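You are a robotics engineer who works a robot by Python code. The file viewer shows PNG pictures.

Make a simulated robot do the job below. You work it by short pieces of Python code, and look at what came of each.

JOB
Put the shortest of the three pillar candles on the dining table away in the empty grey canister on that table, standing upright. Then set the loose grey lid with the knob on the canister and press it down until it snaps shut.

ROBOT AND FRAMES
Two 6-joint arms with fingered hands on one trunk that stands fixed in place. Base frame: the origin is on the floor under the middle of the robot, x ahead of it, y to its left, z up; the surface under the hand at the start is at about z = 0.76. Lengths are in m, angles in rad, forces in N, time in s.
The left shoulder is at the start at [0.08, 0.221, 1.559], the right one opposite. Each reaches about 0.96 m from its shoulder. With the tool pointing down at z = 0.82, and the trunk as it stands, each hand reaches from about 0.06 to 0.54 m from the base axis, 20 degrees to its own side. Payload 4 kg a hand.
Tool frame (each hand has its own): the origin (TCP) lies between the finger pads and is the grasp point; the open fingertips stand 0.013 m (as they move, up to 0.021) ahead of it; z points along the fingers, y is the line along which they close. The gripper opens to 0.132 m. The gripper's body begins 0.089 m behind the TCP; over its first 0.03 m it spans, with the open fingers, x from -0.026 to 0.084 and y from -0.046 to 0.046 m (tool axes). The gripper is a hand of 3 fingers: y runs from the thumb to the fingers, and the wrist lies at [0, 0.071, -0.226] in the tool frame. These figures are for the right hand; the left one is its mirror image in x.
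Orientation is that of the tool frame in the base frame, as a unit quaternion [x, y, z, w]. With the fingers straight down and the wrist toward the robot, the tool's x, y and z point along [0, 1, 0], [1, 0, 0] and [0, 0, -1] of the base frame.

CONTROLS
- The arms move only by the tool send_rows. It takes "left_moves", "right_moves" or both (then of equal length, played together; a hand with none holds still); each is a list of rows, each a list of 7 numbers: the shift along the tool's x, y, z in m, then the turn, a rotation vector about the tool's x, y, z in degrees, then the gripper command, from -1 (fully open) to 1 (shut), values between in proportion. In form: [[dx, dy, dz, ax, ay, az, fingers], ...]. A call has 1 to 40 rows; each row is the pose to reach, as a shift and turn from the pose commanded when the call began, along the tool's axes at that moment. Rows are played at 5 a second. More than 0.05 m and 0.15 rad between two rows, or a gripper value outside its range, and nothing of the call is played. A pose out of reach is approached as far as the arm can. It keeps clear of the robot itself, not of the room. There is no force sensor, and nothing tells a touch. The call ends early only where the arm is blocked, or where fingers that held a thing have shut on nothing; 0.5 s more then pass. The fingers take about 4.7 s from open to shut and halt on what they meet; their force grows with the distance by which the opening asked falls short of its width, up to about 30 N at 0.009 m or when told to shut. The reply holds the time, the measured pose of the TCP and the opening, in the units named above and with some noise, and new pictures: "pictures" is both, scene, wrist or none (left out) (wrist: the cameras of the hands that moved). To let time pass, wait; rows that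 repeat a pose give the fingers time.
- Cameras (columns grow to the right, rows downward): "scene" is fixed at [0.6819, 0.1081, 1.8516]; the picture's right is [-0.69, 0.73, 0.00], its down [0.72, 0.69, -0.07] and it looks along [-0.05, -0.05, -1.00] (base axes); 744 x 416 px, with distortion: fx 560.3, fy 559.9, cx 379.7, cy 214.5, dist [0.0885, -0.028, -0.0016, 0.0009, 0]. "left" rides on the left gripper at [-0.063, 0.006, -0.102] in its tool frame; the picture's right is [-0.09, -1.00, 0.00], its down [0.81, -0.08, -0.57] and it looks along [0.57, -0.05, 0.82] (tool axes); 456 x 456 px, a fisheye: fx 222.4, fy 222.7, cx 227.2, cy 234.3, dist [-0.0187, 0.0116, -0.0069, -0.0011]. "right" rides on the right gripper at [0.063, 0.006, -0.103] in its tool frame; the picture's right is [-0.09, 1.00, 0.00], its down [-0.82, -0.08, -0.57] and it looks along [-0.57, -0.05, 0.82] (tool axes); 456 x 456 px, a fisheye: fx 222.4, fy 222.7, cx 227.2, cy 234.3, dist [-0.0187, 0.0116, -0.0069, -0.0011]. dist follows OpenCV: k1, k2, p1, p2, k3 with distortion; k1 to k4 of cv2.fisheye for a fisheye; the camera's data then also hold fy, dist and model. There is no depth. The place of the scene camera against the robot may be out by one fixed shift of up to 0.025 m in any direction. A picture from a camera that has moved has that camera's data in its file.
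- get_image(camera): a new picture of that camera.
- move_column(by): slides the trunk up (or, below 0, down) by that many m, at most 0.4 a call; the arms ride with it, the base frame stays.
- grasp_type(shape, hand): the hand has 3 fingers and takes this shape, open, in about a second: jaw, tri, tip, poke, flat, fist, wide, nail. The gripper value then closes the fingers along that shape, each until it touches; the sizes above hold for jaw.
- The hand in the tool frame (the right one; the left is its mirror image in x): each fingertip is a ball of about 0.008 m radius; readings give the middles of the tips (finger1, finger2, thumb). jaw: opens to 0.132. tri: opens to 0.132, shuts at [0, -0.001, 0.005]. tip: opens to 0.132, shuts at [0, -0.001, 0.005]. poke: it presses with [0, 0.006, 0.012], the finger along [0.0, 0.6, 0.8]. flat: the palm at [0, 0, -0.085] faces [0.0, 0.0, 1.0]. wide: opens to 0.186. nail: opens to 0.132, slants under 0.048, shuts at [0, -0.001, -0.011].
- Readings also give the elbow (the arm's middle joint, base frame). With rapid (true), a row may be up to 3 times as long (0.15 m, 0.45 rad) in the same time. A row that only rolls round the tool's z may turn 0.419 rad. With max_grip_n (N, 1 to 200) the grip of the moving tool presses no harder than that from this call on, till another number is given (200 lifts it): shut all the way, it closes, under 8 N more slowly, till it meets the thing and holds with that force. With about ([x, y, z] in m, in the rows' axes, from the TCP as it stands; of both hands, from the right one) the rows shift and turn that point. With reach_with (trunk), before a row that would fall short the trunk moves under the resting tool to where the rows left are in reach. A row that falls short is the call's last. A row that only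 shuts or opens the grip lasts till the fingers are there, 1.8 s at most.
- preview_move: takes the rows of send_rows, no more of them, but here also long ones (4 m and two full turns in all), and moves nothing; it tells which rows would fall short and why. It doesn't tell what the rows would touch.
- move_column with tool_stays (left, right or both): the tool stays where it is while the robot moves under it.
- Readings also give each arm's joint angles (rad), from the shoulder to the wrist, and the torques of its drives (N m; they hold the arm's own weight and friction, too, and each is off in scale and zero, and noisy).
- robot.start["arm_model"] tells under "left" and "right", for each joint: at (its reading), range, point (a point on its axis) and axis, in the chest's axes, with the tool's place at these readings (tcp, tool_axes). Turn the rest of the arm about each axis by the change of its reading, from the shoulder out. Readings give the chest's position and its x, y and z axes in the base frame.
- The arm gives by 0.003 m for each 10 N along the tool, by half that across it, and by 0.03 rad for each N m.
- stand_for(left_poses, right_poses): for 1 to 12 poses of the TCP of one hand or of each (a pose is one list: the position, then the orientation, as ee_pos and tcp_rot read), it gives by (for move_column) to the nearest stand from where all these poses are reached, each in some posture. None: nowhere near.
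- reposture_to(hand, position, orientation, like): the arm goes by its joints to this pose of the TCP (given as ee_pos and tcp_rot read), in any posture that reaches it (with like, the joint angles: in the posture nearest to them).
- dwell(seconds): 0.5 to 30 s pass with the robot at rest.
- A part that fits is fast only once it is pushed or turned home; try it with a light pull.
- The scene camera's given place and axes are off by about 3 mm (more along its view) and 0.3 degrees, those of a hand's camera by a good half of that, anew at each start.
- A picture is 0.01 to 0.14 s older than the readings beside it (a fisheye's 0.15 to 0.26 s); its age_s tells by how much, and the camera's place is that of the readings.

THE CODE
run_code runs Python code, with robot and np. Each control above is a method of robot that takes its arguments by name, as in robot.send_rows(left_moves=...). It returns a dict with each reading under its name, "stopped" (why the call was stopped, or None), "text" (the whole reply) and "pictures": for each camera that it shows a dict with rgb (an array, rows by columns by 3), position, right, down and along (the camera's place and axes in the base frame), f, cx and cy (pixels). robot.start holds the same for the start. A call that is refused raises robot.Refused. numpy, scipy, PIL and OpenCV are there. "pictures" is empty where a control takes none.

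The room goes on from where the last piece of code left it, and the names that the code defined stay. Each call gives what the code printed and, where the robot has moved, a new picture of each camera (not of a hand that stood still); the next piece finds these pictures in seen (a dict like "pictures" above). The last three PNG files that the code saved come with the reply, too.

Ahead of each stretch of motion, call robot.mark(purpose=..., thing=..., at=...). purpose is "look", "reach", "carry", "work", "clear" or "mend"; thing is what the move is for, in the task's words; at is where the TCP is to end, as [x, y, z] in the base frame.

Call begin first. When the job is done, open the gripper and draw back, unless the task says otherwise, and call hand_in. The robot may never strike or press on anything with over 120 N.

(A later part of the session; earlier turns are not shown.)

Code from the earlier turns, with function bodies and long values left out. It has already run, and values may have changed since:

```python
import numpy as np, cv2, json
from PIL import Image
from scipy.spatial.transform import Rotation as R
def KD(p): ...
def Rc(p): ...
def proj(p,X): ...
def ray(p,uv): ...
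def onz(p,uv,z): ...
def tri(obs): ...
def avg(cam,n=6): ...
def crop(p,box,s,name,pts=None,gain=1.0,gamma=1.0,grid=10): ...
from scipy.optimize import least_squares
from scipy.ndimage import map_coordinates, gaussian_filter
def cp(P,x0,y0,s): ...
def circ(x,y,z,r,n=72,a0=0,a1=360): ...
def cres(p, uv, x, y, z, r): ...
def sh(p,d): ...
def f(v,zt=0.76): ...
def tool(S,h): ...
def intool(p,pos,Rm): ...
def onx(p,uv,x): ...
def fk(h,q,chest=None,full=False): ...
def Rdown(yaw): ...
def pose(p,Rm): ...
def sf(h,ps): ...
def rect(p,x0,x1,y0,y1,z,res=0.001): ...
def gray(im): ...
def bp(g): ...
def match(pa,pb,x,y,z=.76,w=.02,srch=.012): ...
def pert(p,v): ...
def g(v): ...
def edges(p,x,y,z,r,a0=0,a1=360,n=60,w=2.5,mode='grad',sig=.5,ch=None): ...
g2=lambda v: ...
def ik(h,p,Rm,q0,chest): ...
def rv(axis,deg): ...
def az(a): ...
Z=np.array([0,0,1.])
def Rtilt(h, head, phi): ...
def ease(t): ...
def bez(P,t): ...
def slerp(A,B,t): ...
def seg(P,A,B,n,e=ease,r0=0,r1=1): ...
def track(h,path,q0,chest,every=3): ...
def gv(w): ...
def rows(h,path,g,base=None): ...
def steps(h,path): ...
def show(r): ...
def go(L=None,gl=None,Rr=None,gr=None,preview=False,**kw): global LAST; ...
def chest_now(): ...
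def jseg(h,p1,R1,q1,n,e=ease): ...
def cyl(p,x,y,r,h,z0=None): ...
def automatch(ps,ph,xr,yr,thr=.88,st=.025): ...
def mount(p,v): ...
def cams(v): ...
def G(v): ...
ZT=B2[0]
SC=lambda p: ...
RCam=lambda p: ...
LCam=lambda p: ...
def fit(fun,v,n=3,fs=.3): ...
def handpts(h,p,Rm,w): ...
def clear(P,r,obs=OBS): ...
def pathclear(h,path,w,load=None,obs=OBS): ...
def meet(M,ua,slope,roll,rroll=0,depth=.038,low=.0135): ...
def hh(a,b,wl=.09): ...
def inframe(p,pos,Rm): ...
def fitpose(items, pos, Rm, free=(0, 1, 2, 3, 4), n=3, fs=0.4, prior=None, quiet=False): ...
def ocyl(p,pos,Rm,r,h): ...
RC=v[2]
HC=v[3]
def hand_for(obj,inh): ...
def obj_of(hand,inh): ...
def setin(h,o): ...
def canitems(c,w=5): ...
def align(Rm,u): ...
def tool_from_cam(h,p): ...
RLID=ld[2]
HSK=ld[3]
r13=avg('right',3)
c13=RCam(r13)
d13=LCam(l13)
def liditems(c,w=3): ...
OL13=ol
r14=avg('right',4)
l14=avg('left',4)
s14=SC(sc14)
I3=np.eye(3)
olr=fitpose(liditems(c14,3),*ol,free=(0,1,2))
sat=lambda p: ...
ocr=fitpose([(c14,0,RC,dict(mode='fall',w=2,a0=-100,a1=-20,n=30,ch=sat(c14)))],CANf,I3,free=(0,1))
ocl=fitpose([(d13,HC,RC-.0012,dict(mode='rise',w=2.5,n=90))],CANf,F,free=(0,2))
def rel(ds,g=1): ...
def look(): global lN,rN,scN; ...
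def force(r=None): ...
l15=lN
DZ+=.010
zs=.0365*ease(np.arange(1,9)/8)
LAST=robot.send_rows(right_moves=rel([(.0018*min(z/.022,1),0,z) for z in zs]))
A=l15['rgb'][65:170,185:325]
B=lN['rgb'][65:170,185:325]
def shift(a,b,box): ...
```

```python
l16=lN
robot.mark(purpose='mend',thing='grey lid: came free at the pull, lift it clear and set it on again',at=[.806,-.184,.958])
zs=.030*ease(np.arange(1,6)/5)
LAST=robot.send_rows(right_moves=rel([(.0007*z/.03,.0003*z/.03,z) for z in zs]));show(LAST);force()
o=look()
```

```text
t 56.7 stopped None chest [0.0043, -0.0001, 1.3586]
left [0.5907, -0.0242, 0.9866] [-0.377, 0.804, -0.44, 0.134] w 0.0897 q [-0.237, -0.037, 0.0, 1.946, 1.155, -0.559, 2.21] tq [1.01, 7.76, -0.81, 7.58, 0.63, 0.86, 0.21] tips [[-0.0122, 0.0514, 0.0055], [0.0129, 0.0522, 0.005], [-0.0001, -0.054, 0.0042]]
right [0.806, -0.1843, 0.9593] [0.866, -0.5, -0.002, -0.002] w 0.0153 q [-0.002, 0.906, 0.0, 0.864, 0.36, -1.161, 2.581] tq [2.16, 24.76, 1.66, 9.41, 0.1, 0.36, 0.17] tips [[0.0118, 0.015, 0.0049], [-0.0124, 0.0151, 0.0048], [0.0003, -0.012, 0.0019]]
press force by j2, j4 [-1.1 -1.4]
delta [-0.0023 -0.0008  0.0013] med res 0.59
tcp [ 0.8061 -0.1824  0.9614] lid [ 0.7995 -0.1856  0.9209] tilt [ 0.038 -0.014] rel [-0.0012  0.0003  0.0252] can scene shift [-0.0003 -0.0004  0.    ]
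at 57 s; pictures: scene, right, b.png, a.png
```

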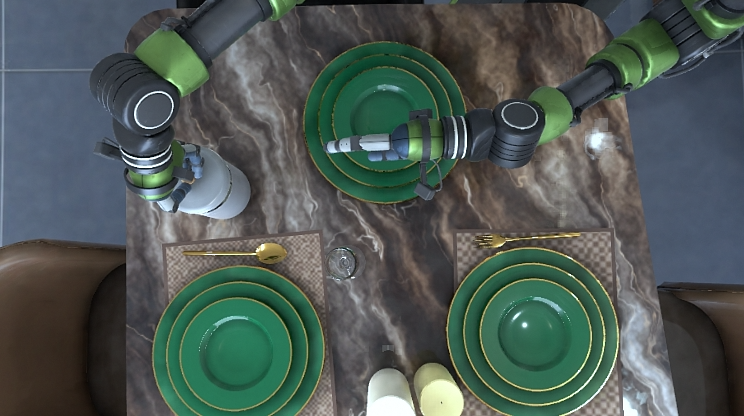

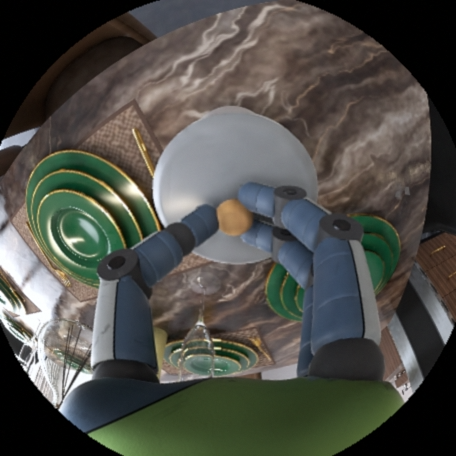

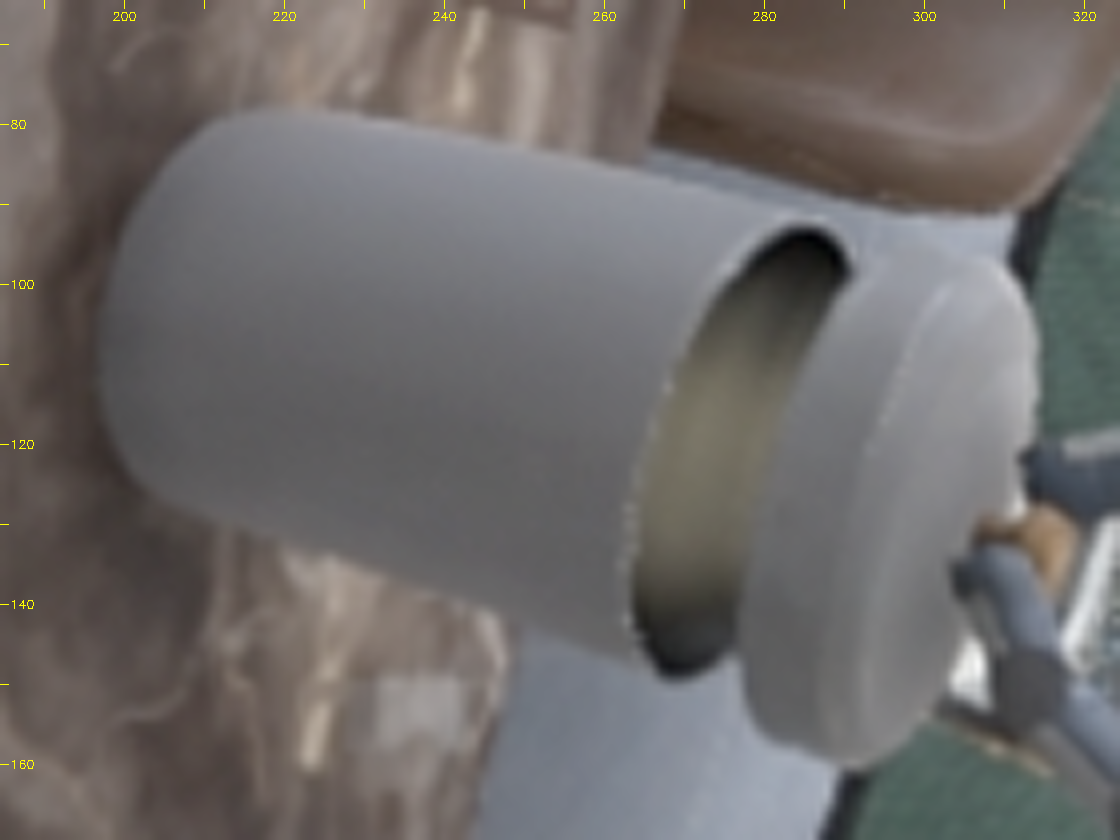

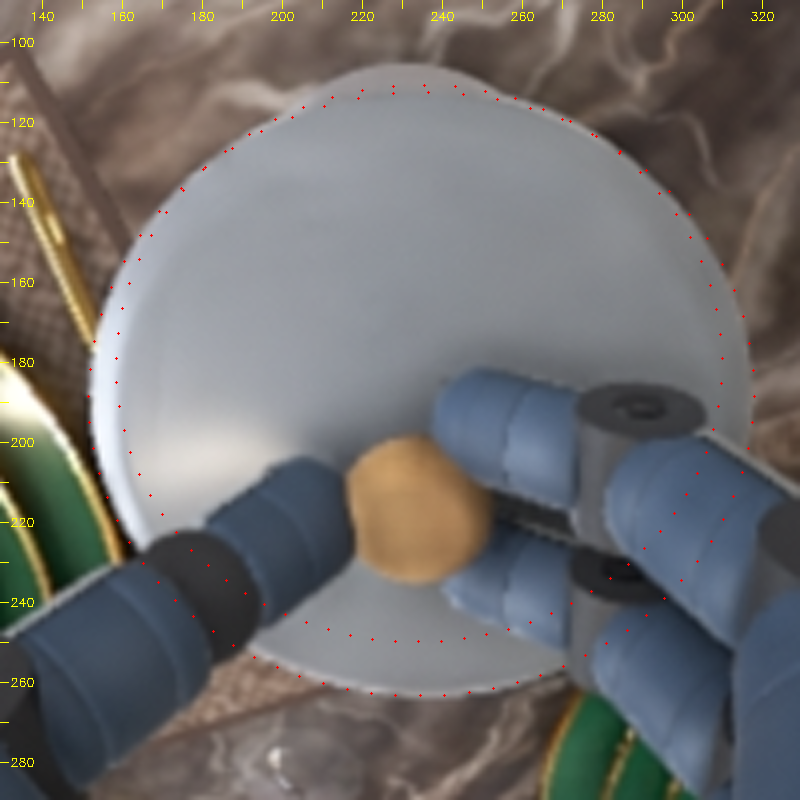

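```python
Rt=tool_from_cam('right',rN)[1]
wv=np.degrees(Rt.T@np.array([.010,-.024,0]))
rws=[]
for z in(.003,.009,.016,.021,.025,.029,.0325):
    f_=min(z/.012,1);rws.append(list(map(float,np.r_[Rt.T@np.array([.0005*f_,-.0004*f_,-z]),wv*f_,1])))
robot.mark(purpose='mend',thing='grey lid: set it on centred and level again',at=[.806,-.184,.927])
LAST=robot.send_rows(right_moves=rws);show(LAST);force()
o=look();l17=lN
assert LAST['right_joint torques'][1]>21.5 and o[0][2]<ZT+HC-.006
Rt=tool_from_cam('right',rN)[1]
robot.mark(purpose='work',thing='grey lid: press it down until it snaps shut',at=[.806,-.184,.918])
zs=[.003,.007,.011,.016,.021,.026,.031,.035,.039,.042,.043,.043]
LAST=robot.send_rows(right_moves=rel([(-max(z-.008,0)*.08,0,-z) for z in zs]));show(LAST);force()
o=look();l18=lN
for n,b in dict(table=(170,135,215,175),foot=(193,92,206,118),lidtop=(283,90,300,106),lidlow=(266,142,280,154)).items(): print(n,shift(l15,lN,b))
```

```text
t 58.8 stopped None chest [0.0043, -0.0001, 1.3586]
left [0.5906, -0.0243, 0.9864] [-0.377, 0.804, -0.44, 0.134] w 0.0897 q [-0.237, -0.037, 0.0, 1.946, 1.155, -0.559, 2.21] tq [0.88, 7.67, -0.85, 7.53, 0.64, 0.81, 0.2] tips [[-0.0122, 0.0514, 0.0055], [0.0129, 0.0522, 0.005], [-0.0001, -0.054, 0.0042]]
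right [0.8065, -0.1849, 0.9264] [0.866, -0.5, 0.005, -0.01] w 0.0154 q [0.002, 0.881, 0.0, 0.81, 0.389, -1.073, 2.538] tq [2.96, 24.27, 0.64, 8.49, 0.22, 0.52, 0.06] tips [[0.0119, 0.0151, 0.004], [-0.0127, 0.0142, 0.004], [-0.0001, -0.0119, 0.0034]]
press force by j2, j4 [-0.4  0.9]
delta [-0.0026 -0.0013  0.0018] med res 0.71
tcp [ 0.8087 -0.1827  0.9275] lid [ 0.8025 -0.186   0.8873] tilt [ 0.037 -0.022] rel [-0.0002  0.     -0.0083] can scene shift [-0.0003 -0.0004  0.    ]
t 61.2 stopped None chest [-0.0064, 0.001, 1.3597]
left [0.5858, -0.0221, 0.9889] [-0.376, 0.803, -0.442, 0.136] w 0.0897 q [-0.236, -0.033, 0.0, 1.936, 1.162, -0.557, 2.203] tq [0.75, 7.89, -0.95, 7.66, 0.59, 0.8, 0.29] tips [[-0.0122, 0.0514, 0.0055], [0.0129, 0.0522, 0.005], [-0.0001, -0.054, 0.0042]]
right [0.8056, -0.1834, 0.9183] [0.865, -0.501, 0.013, -0.011] w 0.0199 q [0.002, 0.913, 0.0, 0.702, 0.403, -0.995, 2.503] tq [1.87, -8.16, 1.62, -11.62, -1.02, -0.39, -0.24] tips [[0.0116, 0.0145, 0.003], [-0.0118, 0.0151, 0.0041], [-0.0001, -0.0115, 0.0016]]
press force by j2, j4 [44.  49.8]
delta [-0.002  -0.0008  0.0048] med res 0.58
tcp [ 0.8059 -0.1839  0.9193] lid [ 0.8008 -0.1869  0.8821] tilt [ 0.007 -0.033] rel [-0.0003 -0.0001 -0.0136] can scene shift [ 0.0006 -0.0004  0.    ]
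table [ 0.14 -1.55]
foot [ 0.19 -1.27]
lidtop [-0.46 -0.83]
lidlow [-0.77 -2.17]
at 61 s; pictures: scene, right, left, b.png, a.png
```

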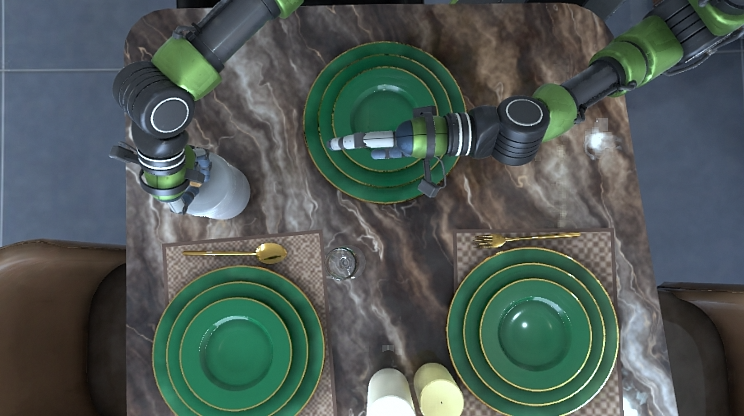

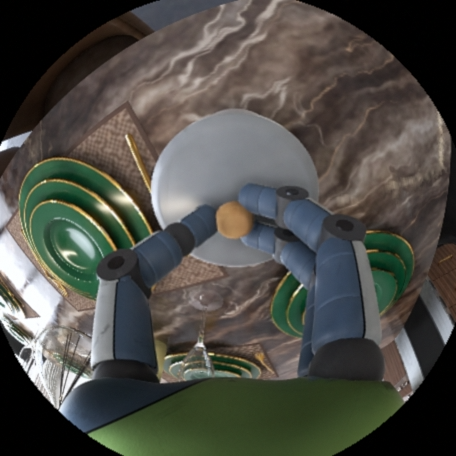

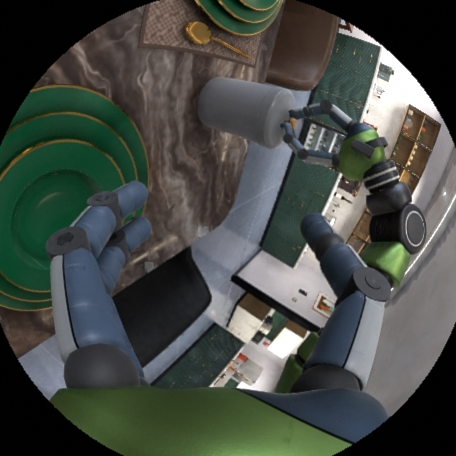

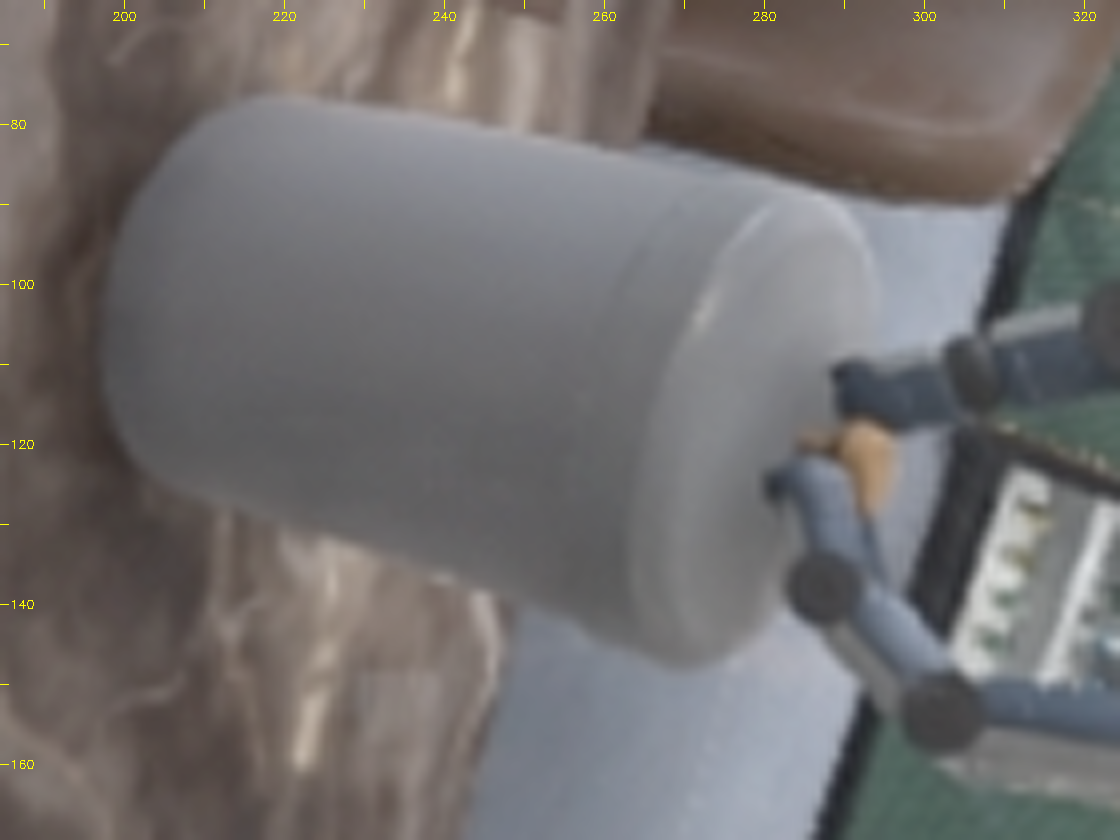

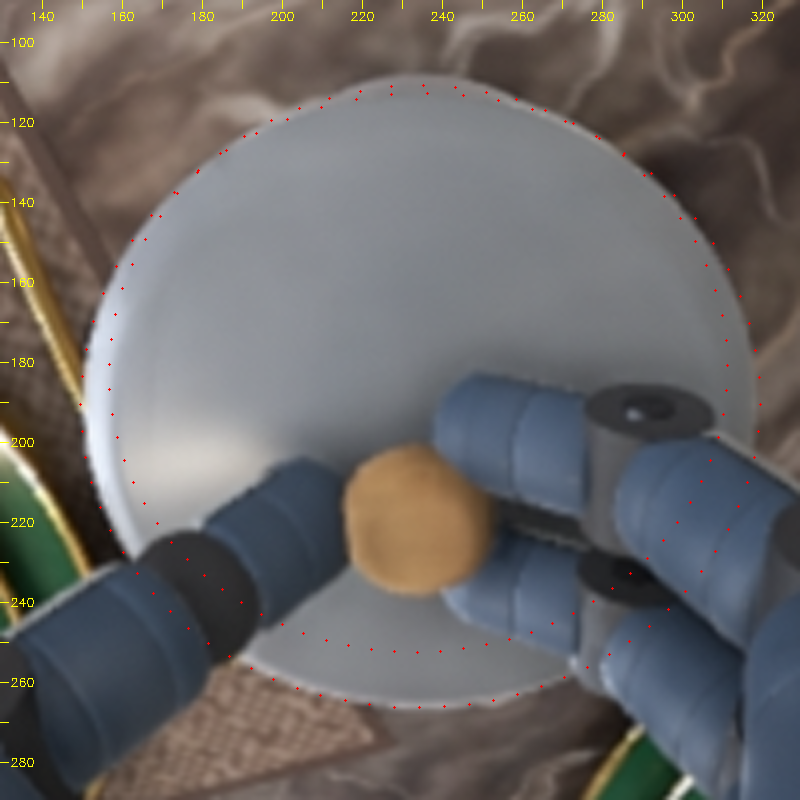

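```python
robot.mark(purpose='work',thing='grey lid: check the snap with a light pull',at=[.806,-.184,.926])
zs=.041*ease(np.arange(1,9)/8)
LAST=robot.send_rows(right_moves=rel([(.0026*min(z/.035,1),0,z) for z in zs]));show(LAST);force()
o=look();l19=lN
BX=dict(table=(170,135,215,175),foot=(193,92,206,118),lidtop=(283,90,300,106),lidlow=(266,142,280,154))
for n,b in BX.items(): print(n,shift(l15,lN,b))
```

```text
t 63.3 stopped None chest [0.0042, -0.0006, 1.36]
left [0.5907, -0.0239, 0.9875] [-0.377, 0.805, -0.439, 0.133] w 0.0897 q [-0.237, -0.037, 0.0, 1.948, 1.154, -0.559, 2.213] tq [1.0, 7.35, -0.97, 7.37, 0.71, 0.86, 0.17] tips [[-0.0122, 0.0514, 0.0055], [0.0129, 0.0522, 0.005], [-0.0001, -0.054, 0.0042]]
right [0.8066, -0.1846, 0.9258] [0.866, -0.5, 0.006, -0.011] w 0.0156 q [0.003, 0.881, 0.0, 0.808, 0.389, -1.07, 2.536] tq [2.49, 24.51, 1.42, 8.88, 0.27, 0.33, 0.16] tips [[0.0115, 0.0154, 0.0055], [-0.012, 0.0136, 0.0041], [-0.0001, -0.0115, 0.0016]]
press force by j2, j4 [-0.7 -0.1]
delta [-0.0024 -0.0007  0.002 ] med res 0.64
tcp [ 0.8073 -0.185   0.927 ] lid [ 0.8013 -0.1877  0.887 ] tilt [ 0.029 -0.015] rel [-0.0009 -0.0004 -0.0087] can scene shift [ 0.0006 -0.0005  0.    ]
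table [-0.03  0.35]
foot [0.14 0.34]
lidtop [0.99 0.51]
lidlow [2.74 1.56]
at 63 s; pictures: scene, right, left, b.png, a.png
```

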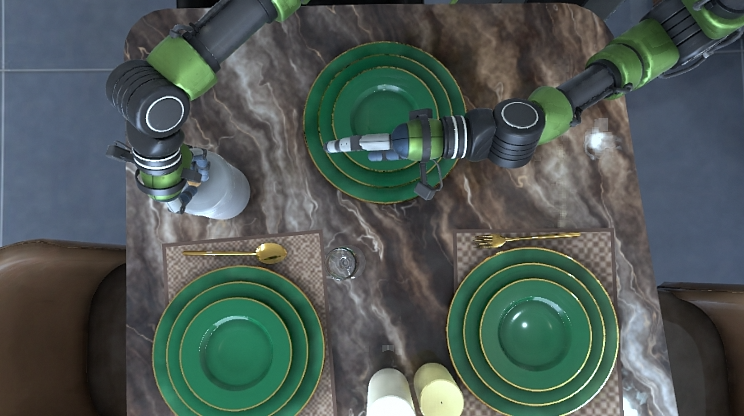

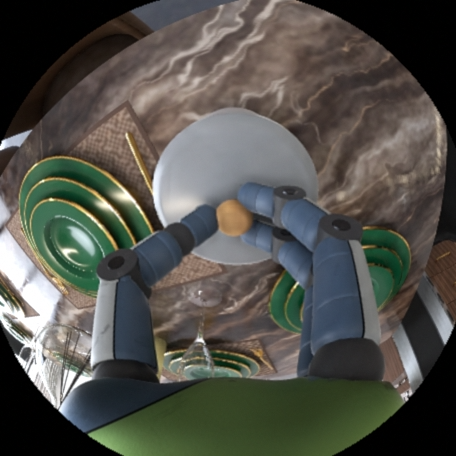

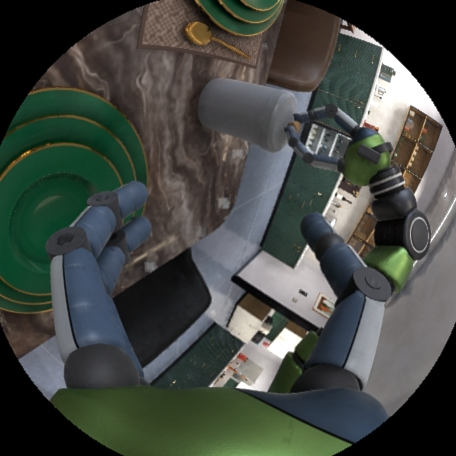

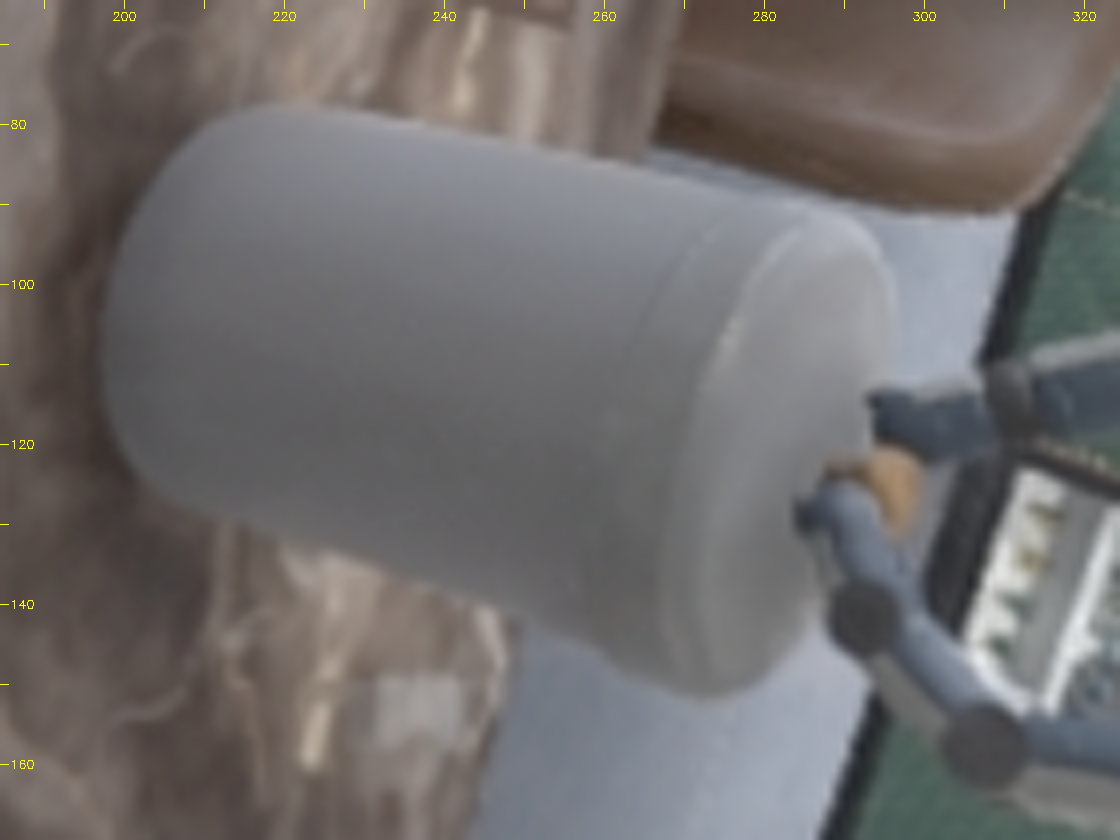

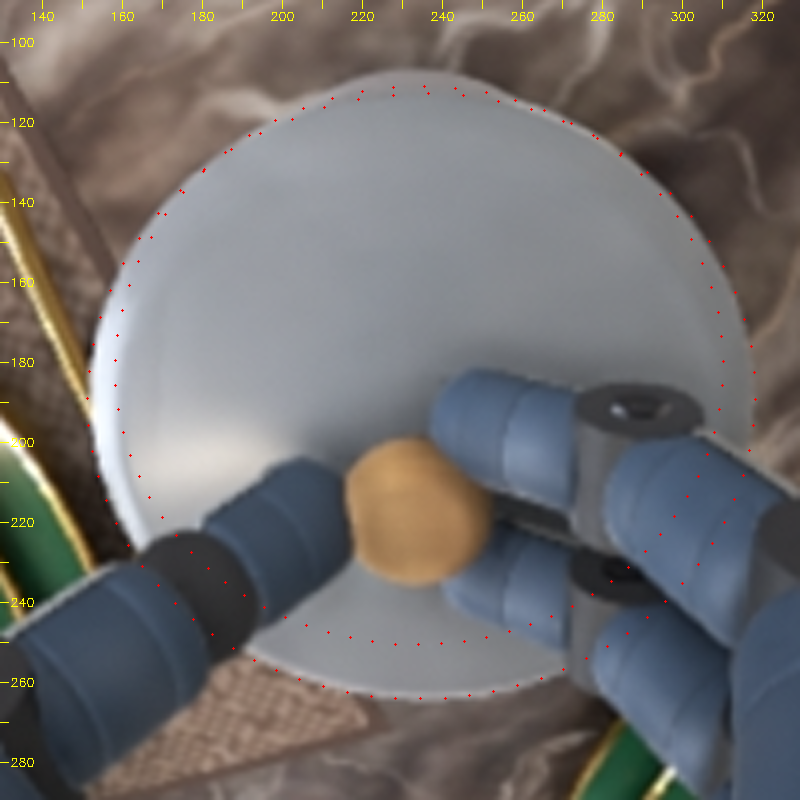

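```python
robot.mark(purpose='mend',thing='grey lid: came free again, lift it clear and set it on anew',at=[.806,-.184,.968])
zs=.042*ease(np.arange(1,7)/6)
LAST=robot.send_rows(right_moves=rel([(0,0,z) for z in zs]),max_grip_n=12);show(LAST);force()
o=look();l20=avg('left',6);r20=rN;sc20=scN
# lid pose in the left camera from its silhouette and lower edge
def sil_fit(p,pos,name=None):
    d=LCam(p);G=p['rgb'].astype(np.float32)
    return d
A=l14['rgb'][80:170,250:330];B=l20['rgb'][85:175,255:335]
Image.fromarray(np.hstack([cv2.resize((255*(x/255.)**.7).astype(np.uint8),None,fx=9,fy=9,interpolation=cv2.INTER_CUBIC) for x in(A,B)])).save('c.png')
def knob(p):
    x=p['rgb'][190:245,205:262].astype(float);m=(x[...,0]-x[...,2])>22;Y,X=np.nonzero(m);return np.array([X.mean()+205,Y.mean()+190]).round(2),X.min()+205,X.max()+205,Y.min()+190,Y.max()+190
for p in(r13,r14,r20): print(knob(p))
```

```text
t 64.9 stopped None chest [0.0042, -0.0007, 1.3601]
left [0.591, -0.0238, 0.987] [-0.377, 0.805, -0.439, 0.133] w 0.0897 q [-0.237, -0.037, 0.0, 1.946, 1.155, -0.559, 2.21] tq [0.93, 7.65, -0.74, 7.57, 0.63, 0.83, 0.21] tips [[-0.0122, 0.0514, 0.0055], [0.0129, 0.0522, 0.005], [-0.0001, -0.054, 0.0042]]
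right [0.8062, -0.1847, 0.9687] [0.866, -0.5, 0.006, -0.011] w 0.0128 q [0.003, 0.888, 0.0, 0.915, 0.368, -1.175, 2.583] tq [1.74, 24.55, 1.63, 9.66, 0.16, 0.34, 0.16] tips [[0.0115, 0.0154, 0.0055], [-0.0125, 0.0146, 0.0052], [-0.0003, -0.0128, 0.0028]]
press force by j2, j4 [-0.8 -2. ]
delta [-0.0039 -0.0017  0.0007] med res 1.01
tcp [ 0.8073 -0.1844  0.9673] lid [ 0.7998 -0.188   0.926 ] tilt [ 0.08 -0.  ] rel [-0.0023 -0.0008  0.0303] can scene shift [-0.0003 -0.0009  0.    ]
(array([231.43, 216.58]), np.int64(215), np.int64(250), np.int64(198), np.int64(234))
(array([230.34, 216.36]), np.int64(214), np.int64(249), np.int64(197), np.int64(234))
(array([231.87, 216.98]), np.int64(215), np.int64(250), np.int64(198), np.int64(235))
at 65 s; pictures: scene, right, b.png, a.png, c.png
```

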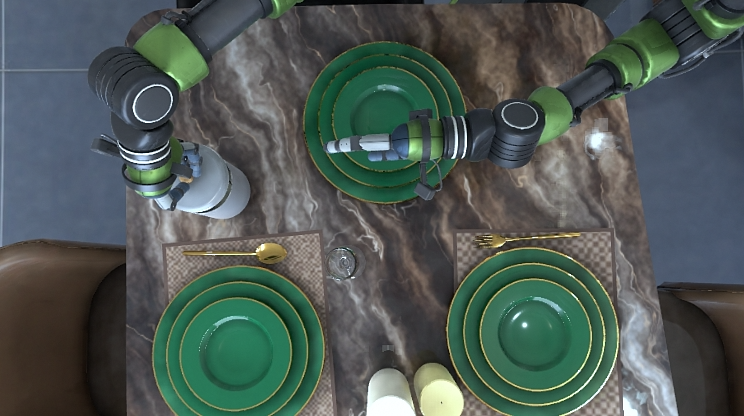

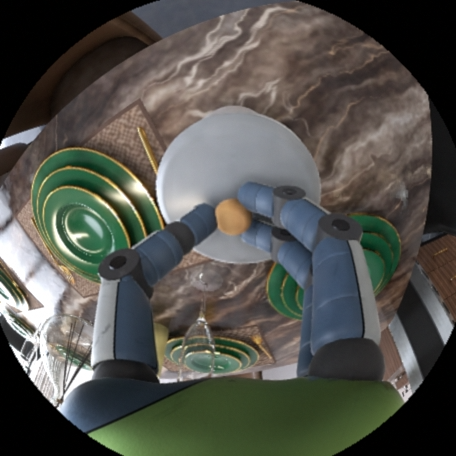

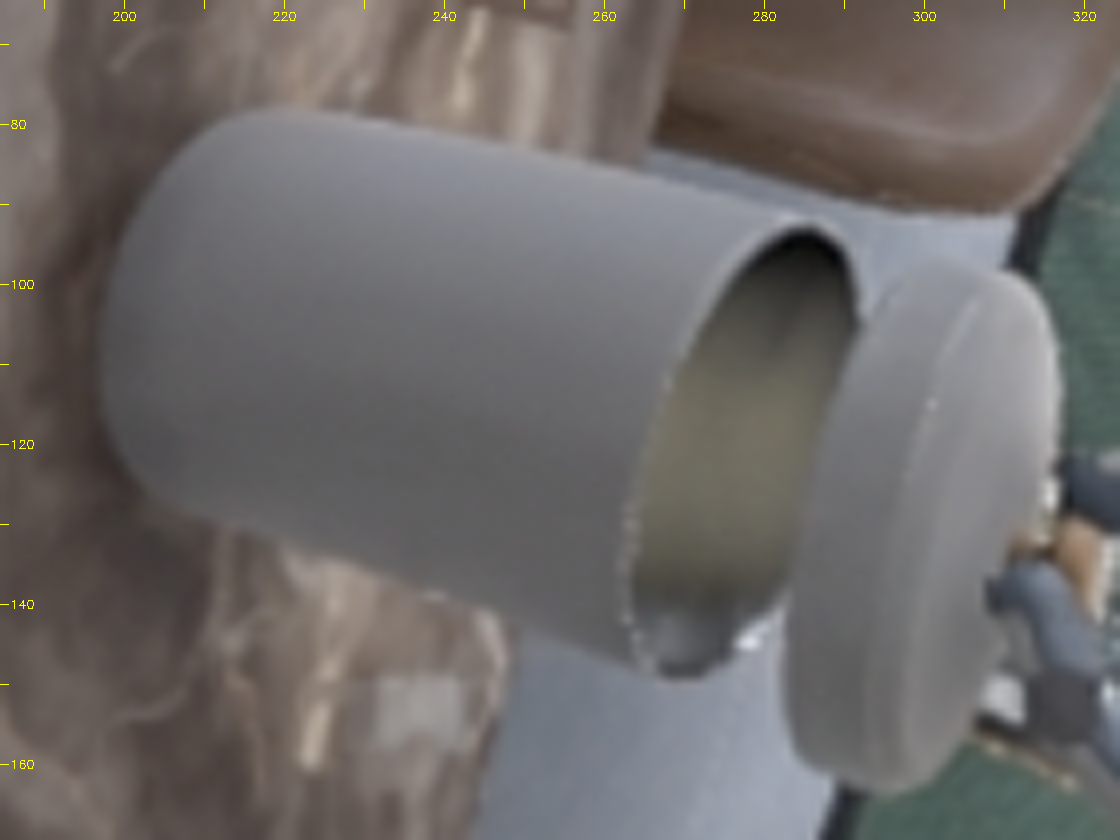

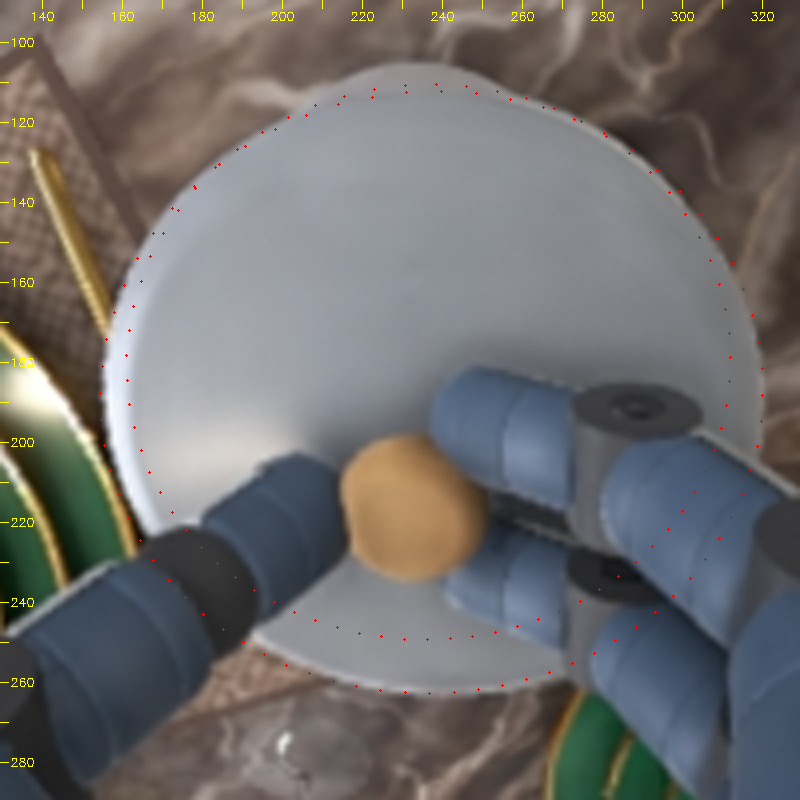

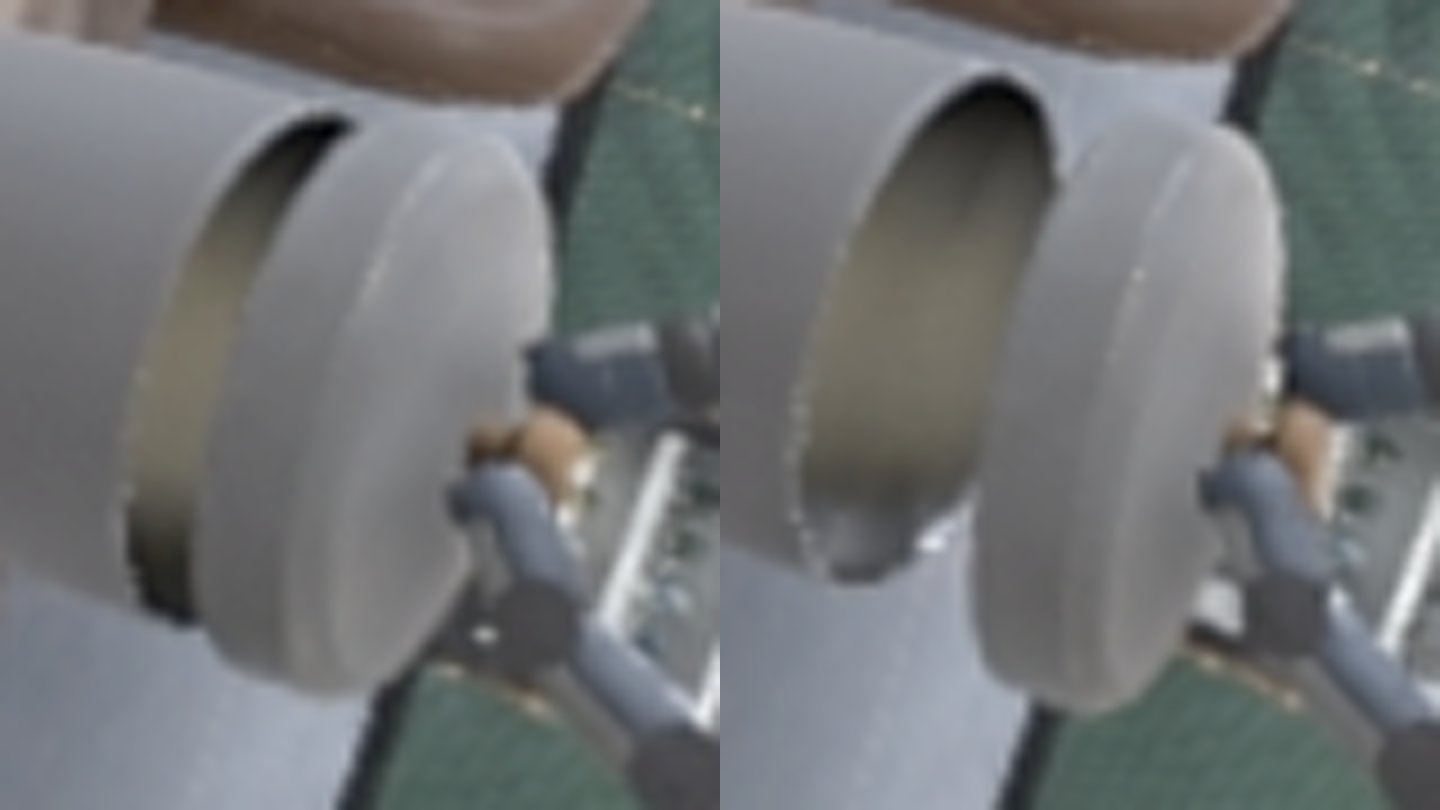

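```python
KN=onz(c13,knob(r13)[0],OL13[0][2]+.0372)[0]-OL13[0];print('knob in lid frame',KN)
# radial correction of the outline model from the flat picture
def outline(c,pos,Rm,w): 
    q=inframe(c,pos,Rm);return np.concatenate([edges(q,0,0,z,r,**kw) for _,z,r,kw in liditems(c,w)])
X13=onz(inframe(c13,*OL13),outline(c13,*OL13,3),HSK);a13=np.arctan2(X13[:,1],X13[:,0])
FB=lambda a:np.c_[np.ones(len(a)),np.cos(a),np.sin(a),np.cos(2*a),np.sin(2*a)]
co=least_squares(lambda k:FB(a13)@k-(np.hypot(X13[:,0],X13[:,1])-RLID),np.zeros(5),loss='cauchy',f_scale=.0002,x_scale=1e-4).x;print(co)
def lidpose(p,start):
    c=RCam(p);pos,Rm=start;kp=knob(p)[0]
    for it in range(4):
        E=outline(c,pos,Rm,4 if it==0 else 2.5)
        def P(v): return pos+v[:3],R.from_rotvec([v[3],v[4],0]).as_matrix()@Rm
        def f(v):
            a,b=P(v);q=inframe(c,a,b);X=onz(q,E,HSK);an=np.arctan2(X[:,1],X[:,0])
            return np.r_[(np.hypot(X[:,0],X[:,1])-RLID-FB(an)@co)/.00065,np.tile((proj(q,KN)[0]-kp),6)]
        oo=least_squares(f,np.zeros(5),loss='soft_l1',f_scale=.3,x_scale=[.001]*3+[.02]*2);pos,Rm=P(oo.x)
    k=fitpose([(c,0,RC,dict(mode='fall',w=2,a0=-90,a1=-30,n=30,ch=sat(c)))],ocr[0],I3,free=(0,1),quiet=True)
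    print('lid',pos.round(4),'axis',Rm[:2,2].round(3),'res',np.median(np.abs(oo.fun)).round(2),'knob res',oo.fun[-2:].round(2),'rel',(pos-k[0]-Z*HC).round(4),'can',k[0].round(4));return (pos,Rm),k[0]
lidpose(r13,OL13);lidpose(r14,olr);ol20,k20=lidpose(r20,o)
dl=dict(d13);dl['rgb']=l20['rgb'];off=ocl[0]-ocr[0]
crop(l20,(250,80,335,175),10,'b.png',pts=[ocyl(dl,ol20[0]+off,ol20[1],RLID,HSK),ocyl(dl,*ocl,RC,HC)],gamma=.7)
crop(sc20,(140,120,270,240),8,'c.png',pts=[ocyl(s14,*ol20,RLID,HSK),ocyl(s14,k20,I3,RC,HC)])
```

```text
knob in lid frame [0.00011956 0.00117457 0.0372    ]
[-0.00005016  0.00032874  0.00003031 -0.00040604 -0.00038144]
lid [ 0.7133 -0.3438  0.7607] axis [0. 0.] res 0.22 knob res [0.   0.01] rel [-0.0897 -0.1581 -0.135 ] can [ 0.803  -0.1857  0.7616]
lid [ 0.8003 -0.1837  0.9097] axis [0.011 0.018] res 0.21 knob res [0.13 0.17] rel [-0.0014  0.0015  0.014 ] can [ 0.8017 -0.1852  0.7616]
lid [ 0.7995 -0.1883  0.9266] axis [0.082 0.04 ] res 0.44 knob res [0.59 0.62] rel [-0.0028 -0.0012  0.0309] can [ 0.8023 -0.1871  0.7616]
at 65 s; pictures: b.png, c.png
```

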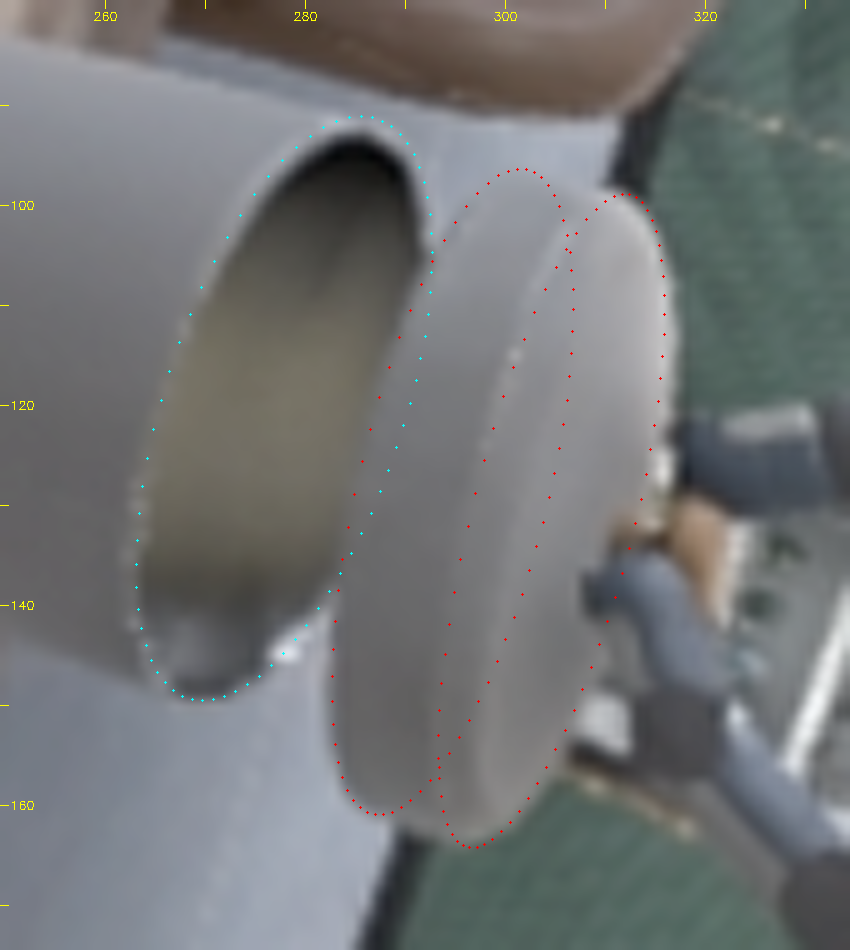

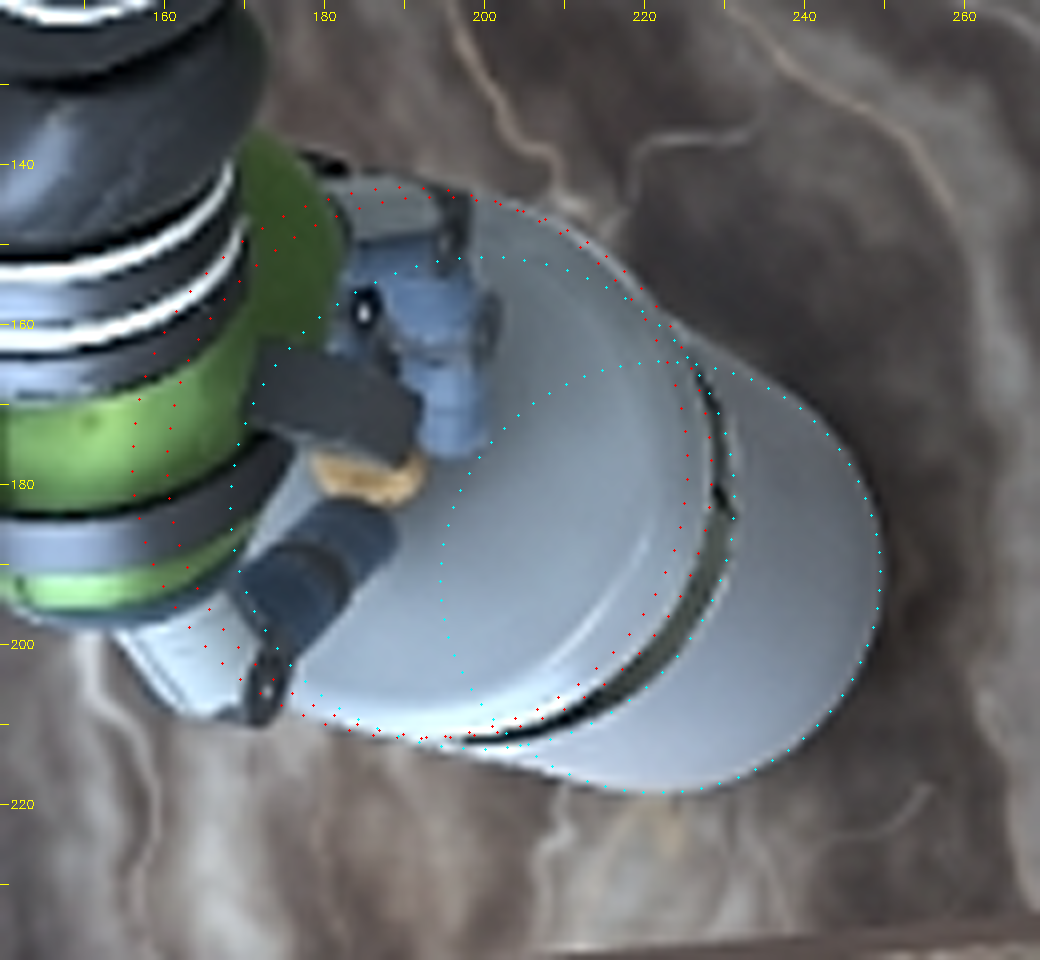

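```python
th=tool_from_cam('right',r20);INH=(th[1].T@(ol20[0]-th[0]),th[1].T@ol20[1])
K=np.array([.8017,-.1871,ZT])
tg=hand_for((K+Z*(HC+.005),align(ol20[1],Z)),INH)
PR=seg([th[0],tg[0]],th[1],tg[1],6)
robot.mark(purpose='mend',thing='grey lid: set it on centred and level again',at=(tg[0]-Z*.019).round(3).tolist())
LAST=robot.send_rows(right_moves=rows('right',PR,1,th));show(LAST);force()
r21=avg('right',4);l21=avg('left',4);th=tool_from_cam('right',r21)
ol21,k21=lidpose(r21,obj_of(th,INH))
dl=dict(d13);dl['rgb']=l21['rgb']
crop(l21,(240,75,325,170),10,'b.png',pts=[ocyl(dl,ol21[0]+off,ol21[1],RLID,HSK),ocyl(dl,k21+off,I3,RC,HC)],gamma=.7)
```

```text
t 66.5 stopped None chest [0.0041, -0.0007, 1.3601]
left [0.5902, -0.0218, 0.9865] [-0.377, 0.805, -0.439, 0.133] w 0.0897 q [-0.237, -0.037, 0.0, 1.946, 1.155, -0.559, 2.21] tq [1.03, 7.94, -0.98, 7.42, 0.64, 0.83, 0.21] tips [[-0.0122, 0.0514, 0.0055], [0.0129, 0.0522, 0.005], [-0.0001, -0.054, 0.0042]]
right [0.8043, -0.1853, 0.9436] [0.865, -0.499, 0.032, -0.048] w 0.0128 q [0.017, 0.801, 0.0, 0.983, 0.433, -1.086, 2.534] tq [2.33, 22.96, 1.79, 8.62, 0.32, 0.56, 0.09] tips [[0.0115, 0.0154, 0.0055], [-0.0125, 0.0146, 0.0052], [-0.0003, -0.0128, 0.0028]]
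press force by j2, j4 [1.4 0.5]
lid [ 0.8014 -0.1869  0.9024] axis [ 0.001 -0.002] res 0.34 knob res [0.52 0.2 ] rel [-0.0015  0.0001  0.0067] can [ 0.8029 -0.187   0.7616]
at 67 s; pictures: scene, right, b.png
```

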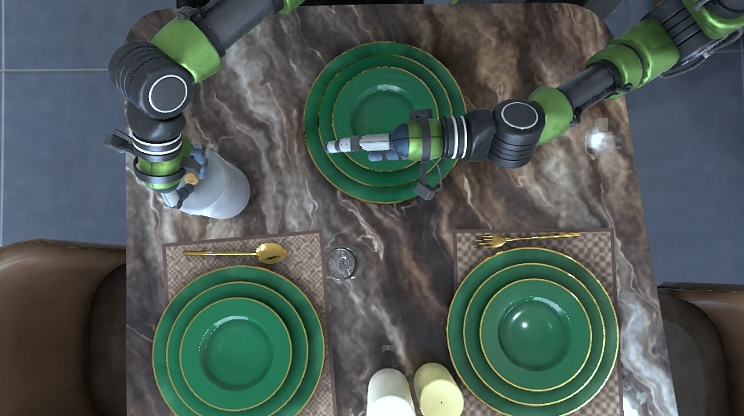

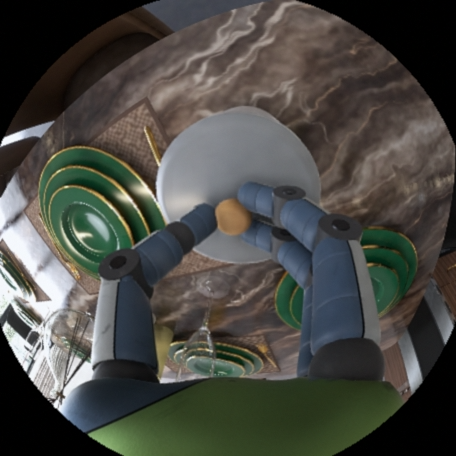

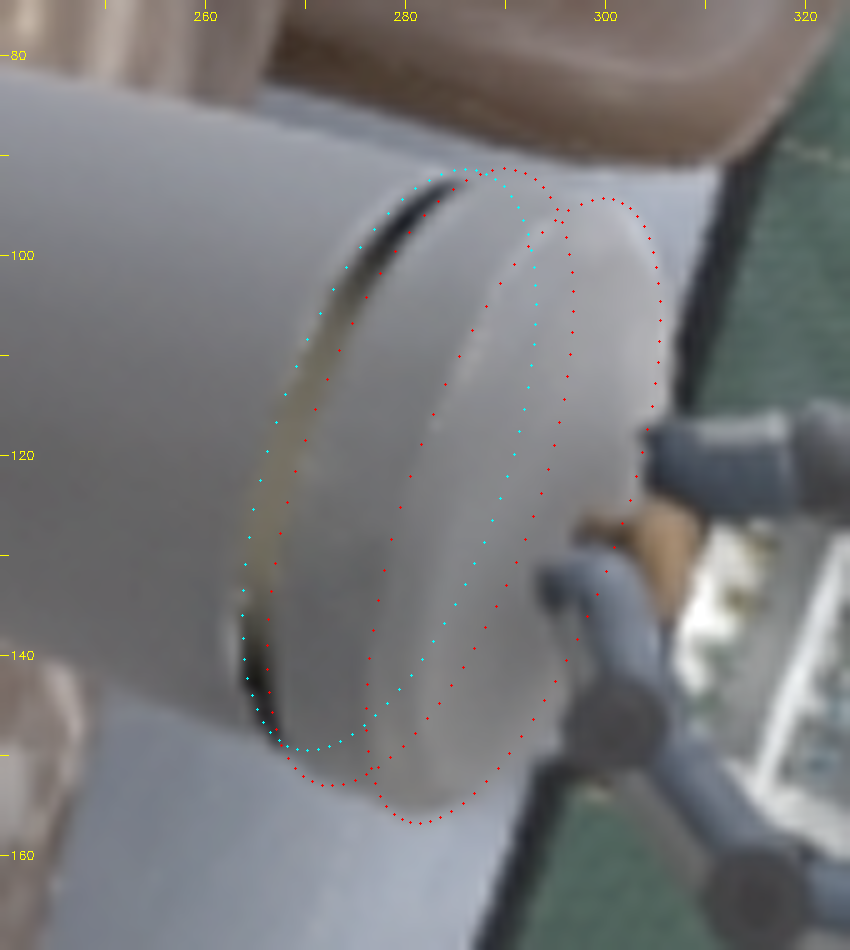

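```python
Rt=th[1]
rws=rel([(.0005*min(z/.005,1),0,-z) for z in(.002,.006,.011,.015,.018,.019)])
rws.append(rws[-1][:6]+[gv(.036)])
LAST=robot.send_rows(right_moves=rws);show(LAST);force()
r22=avg('right',5);l22=avg('left',6);sc22=avg('scene',3);th=tool_from_cam('right',r22)
ol22,k22=lidpose(r22,obj_of(th,INH))
for n,b in BX.items(): print(n,shift(l15,l22,b))
crop(l22,(185,65,325,170),8,'b.png',gamma=.7)
crop(r22,(130,90,330,290),4,'a.png',pts=[ocyl(RCam(r22),*ol22,RLID,HSK)])
```

```text
t 69.4 stopped None chest [0.0035, 0.0001, 1.3586]
left [0.59, -0.0217, 0.9865] [-0.377, 0.803, -0.441, 0.135] w 0.0897 q [-0.237, -0.037, 0.0, 1.944, 1.157, -0.559, 2.208] tq [1.03, 7.87, -0.81, 7.52, 0.63, 0.82, 0.23] tips [[-0.0122, 0.0514, 0.0055], [0.0129, 0.0522, 0.005], [-0.0001, -0.054, 0.0042]]
right [0.8057, -0.1844, 0.9252] [0.865, -0.499, 0.031, -0.048] w 0.0416 q [0.017, 0.801, 0.0, 0.932, 0.443, -1.04, 2.512] tq [2.49, 20.64, 1.53, 8.31, 0.03, 0.16, 0.19] tips [[0.0122, 0.0305, 0.0054], [-0.0122, 0.0301, 0.0049], [-0.0005, -0.0273, 0.004]]
press force by j2, j4 [4.7 1.3]
lid [ 0.8002 -0.1869  0.8827] axis [-0.021 -0.024] res 0.33 knob res [-0.05  0.33] rel [-0.0011 -0.0003 -0.013 ] can [ 0.8013 -0.1865  0.7616]
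table [0.12 0.41]
foot [0.15 0.58]
lidtop [-0.5  -0.12]
lidlow [-0.39  1.42]
at 69 s; pictures: scene, right, b.png, a.png
```

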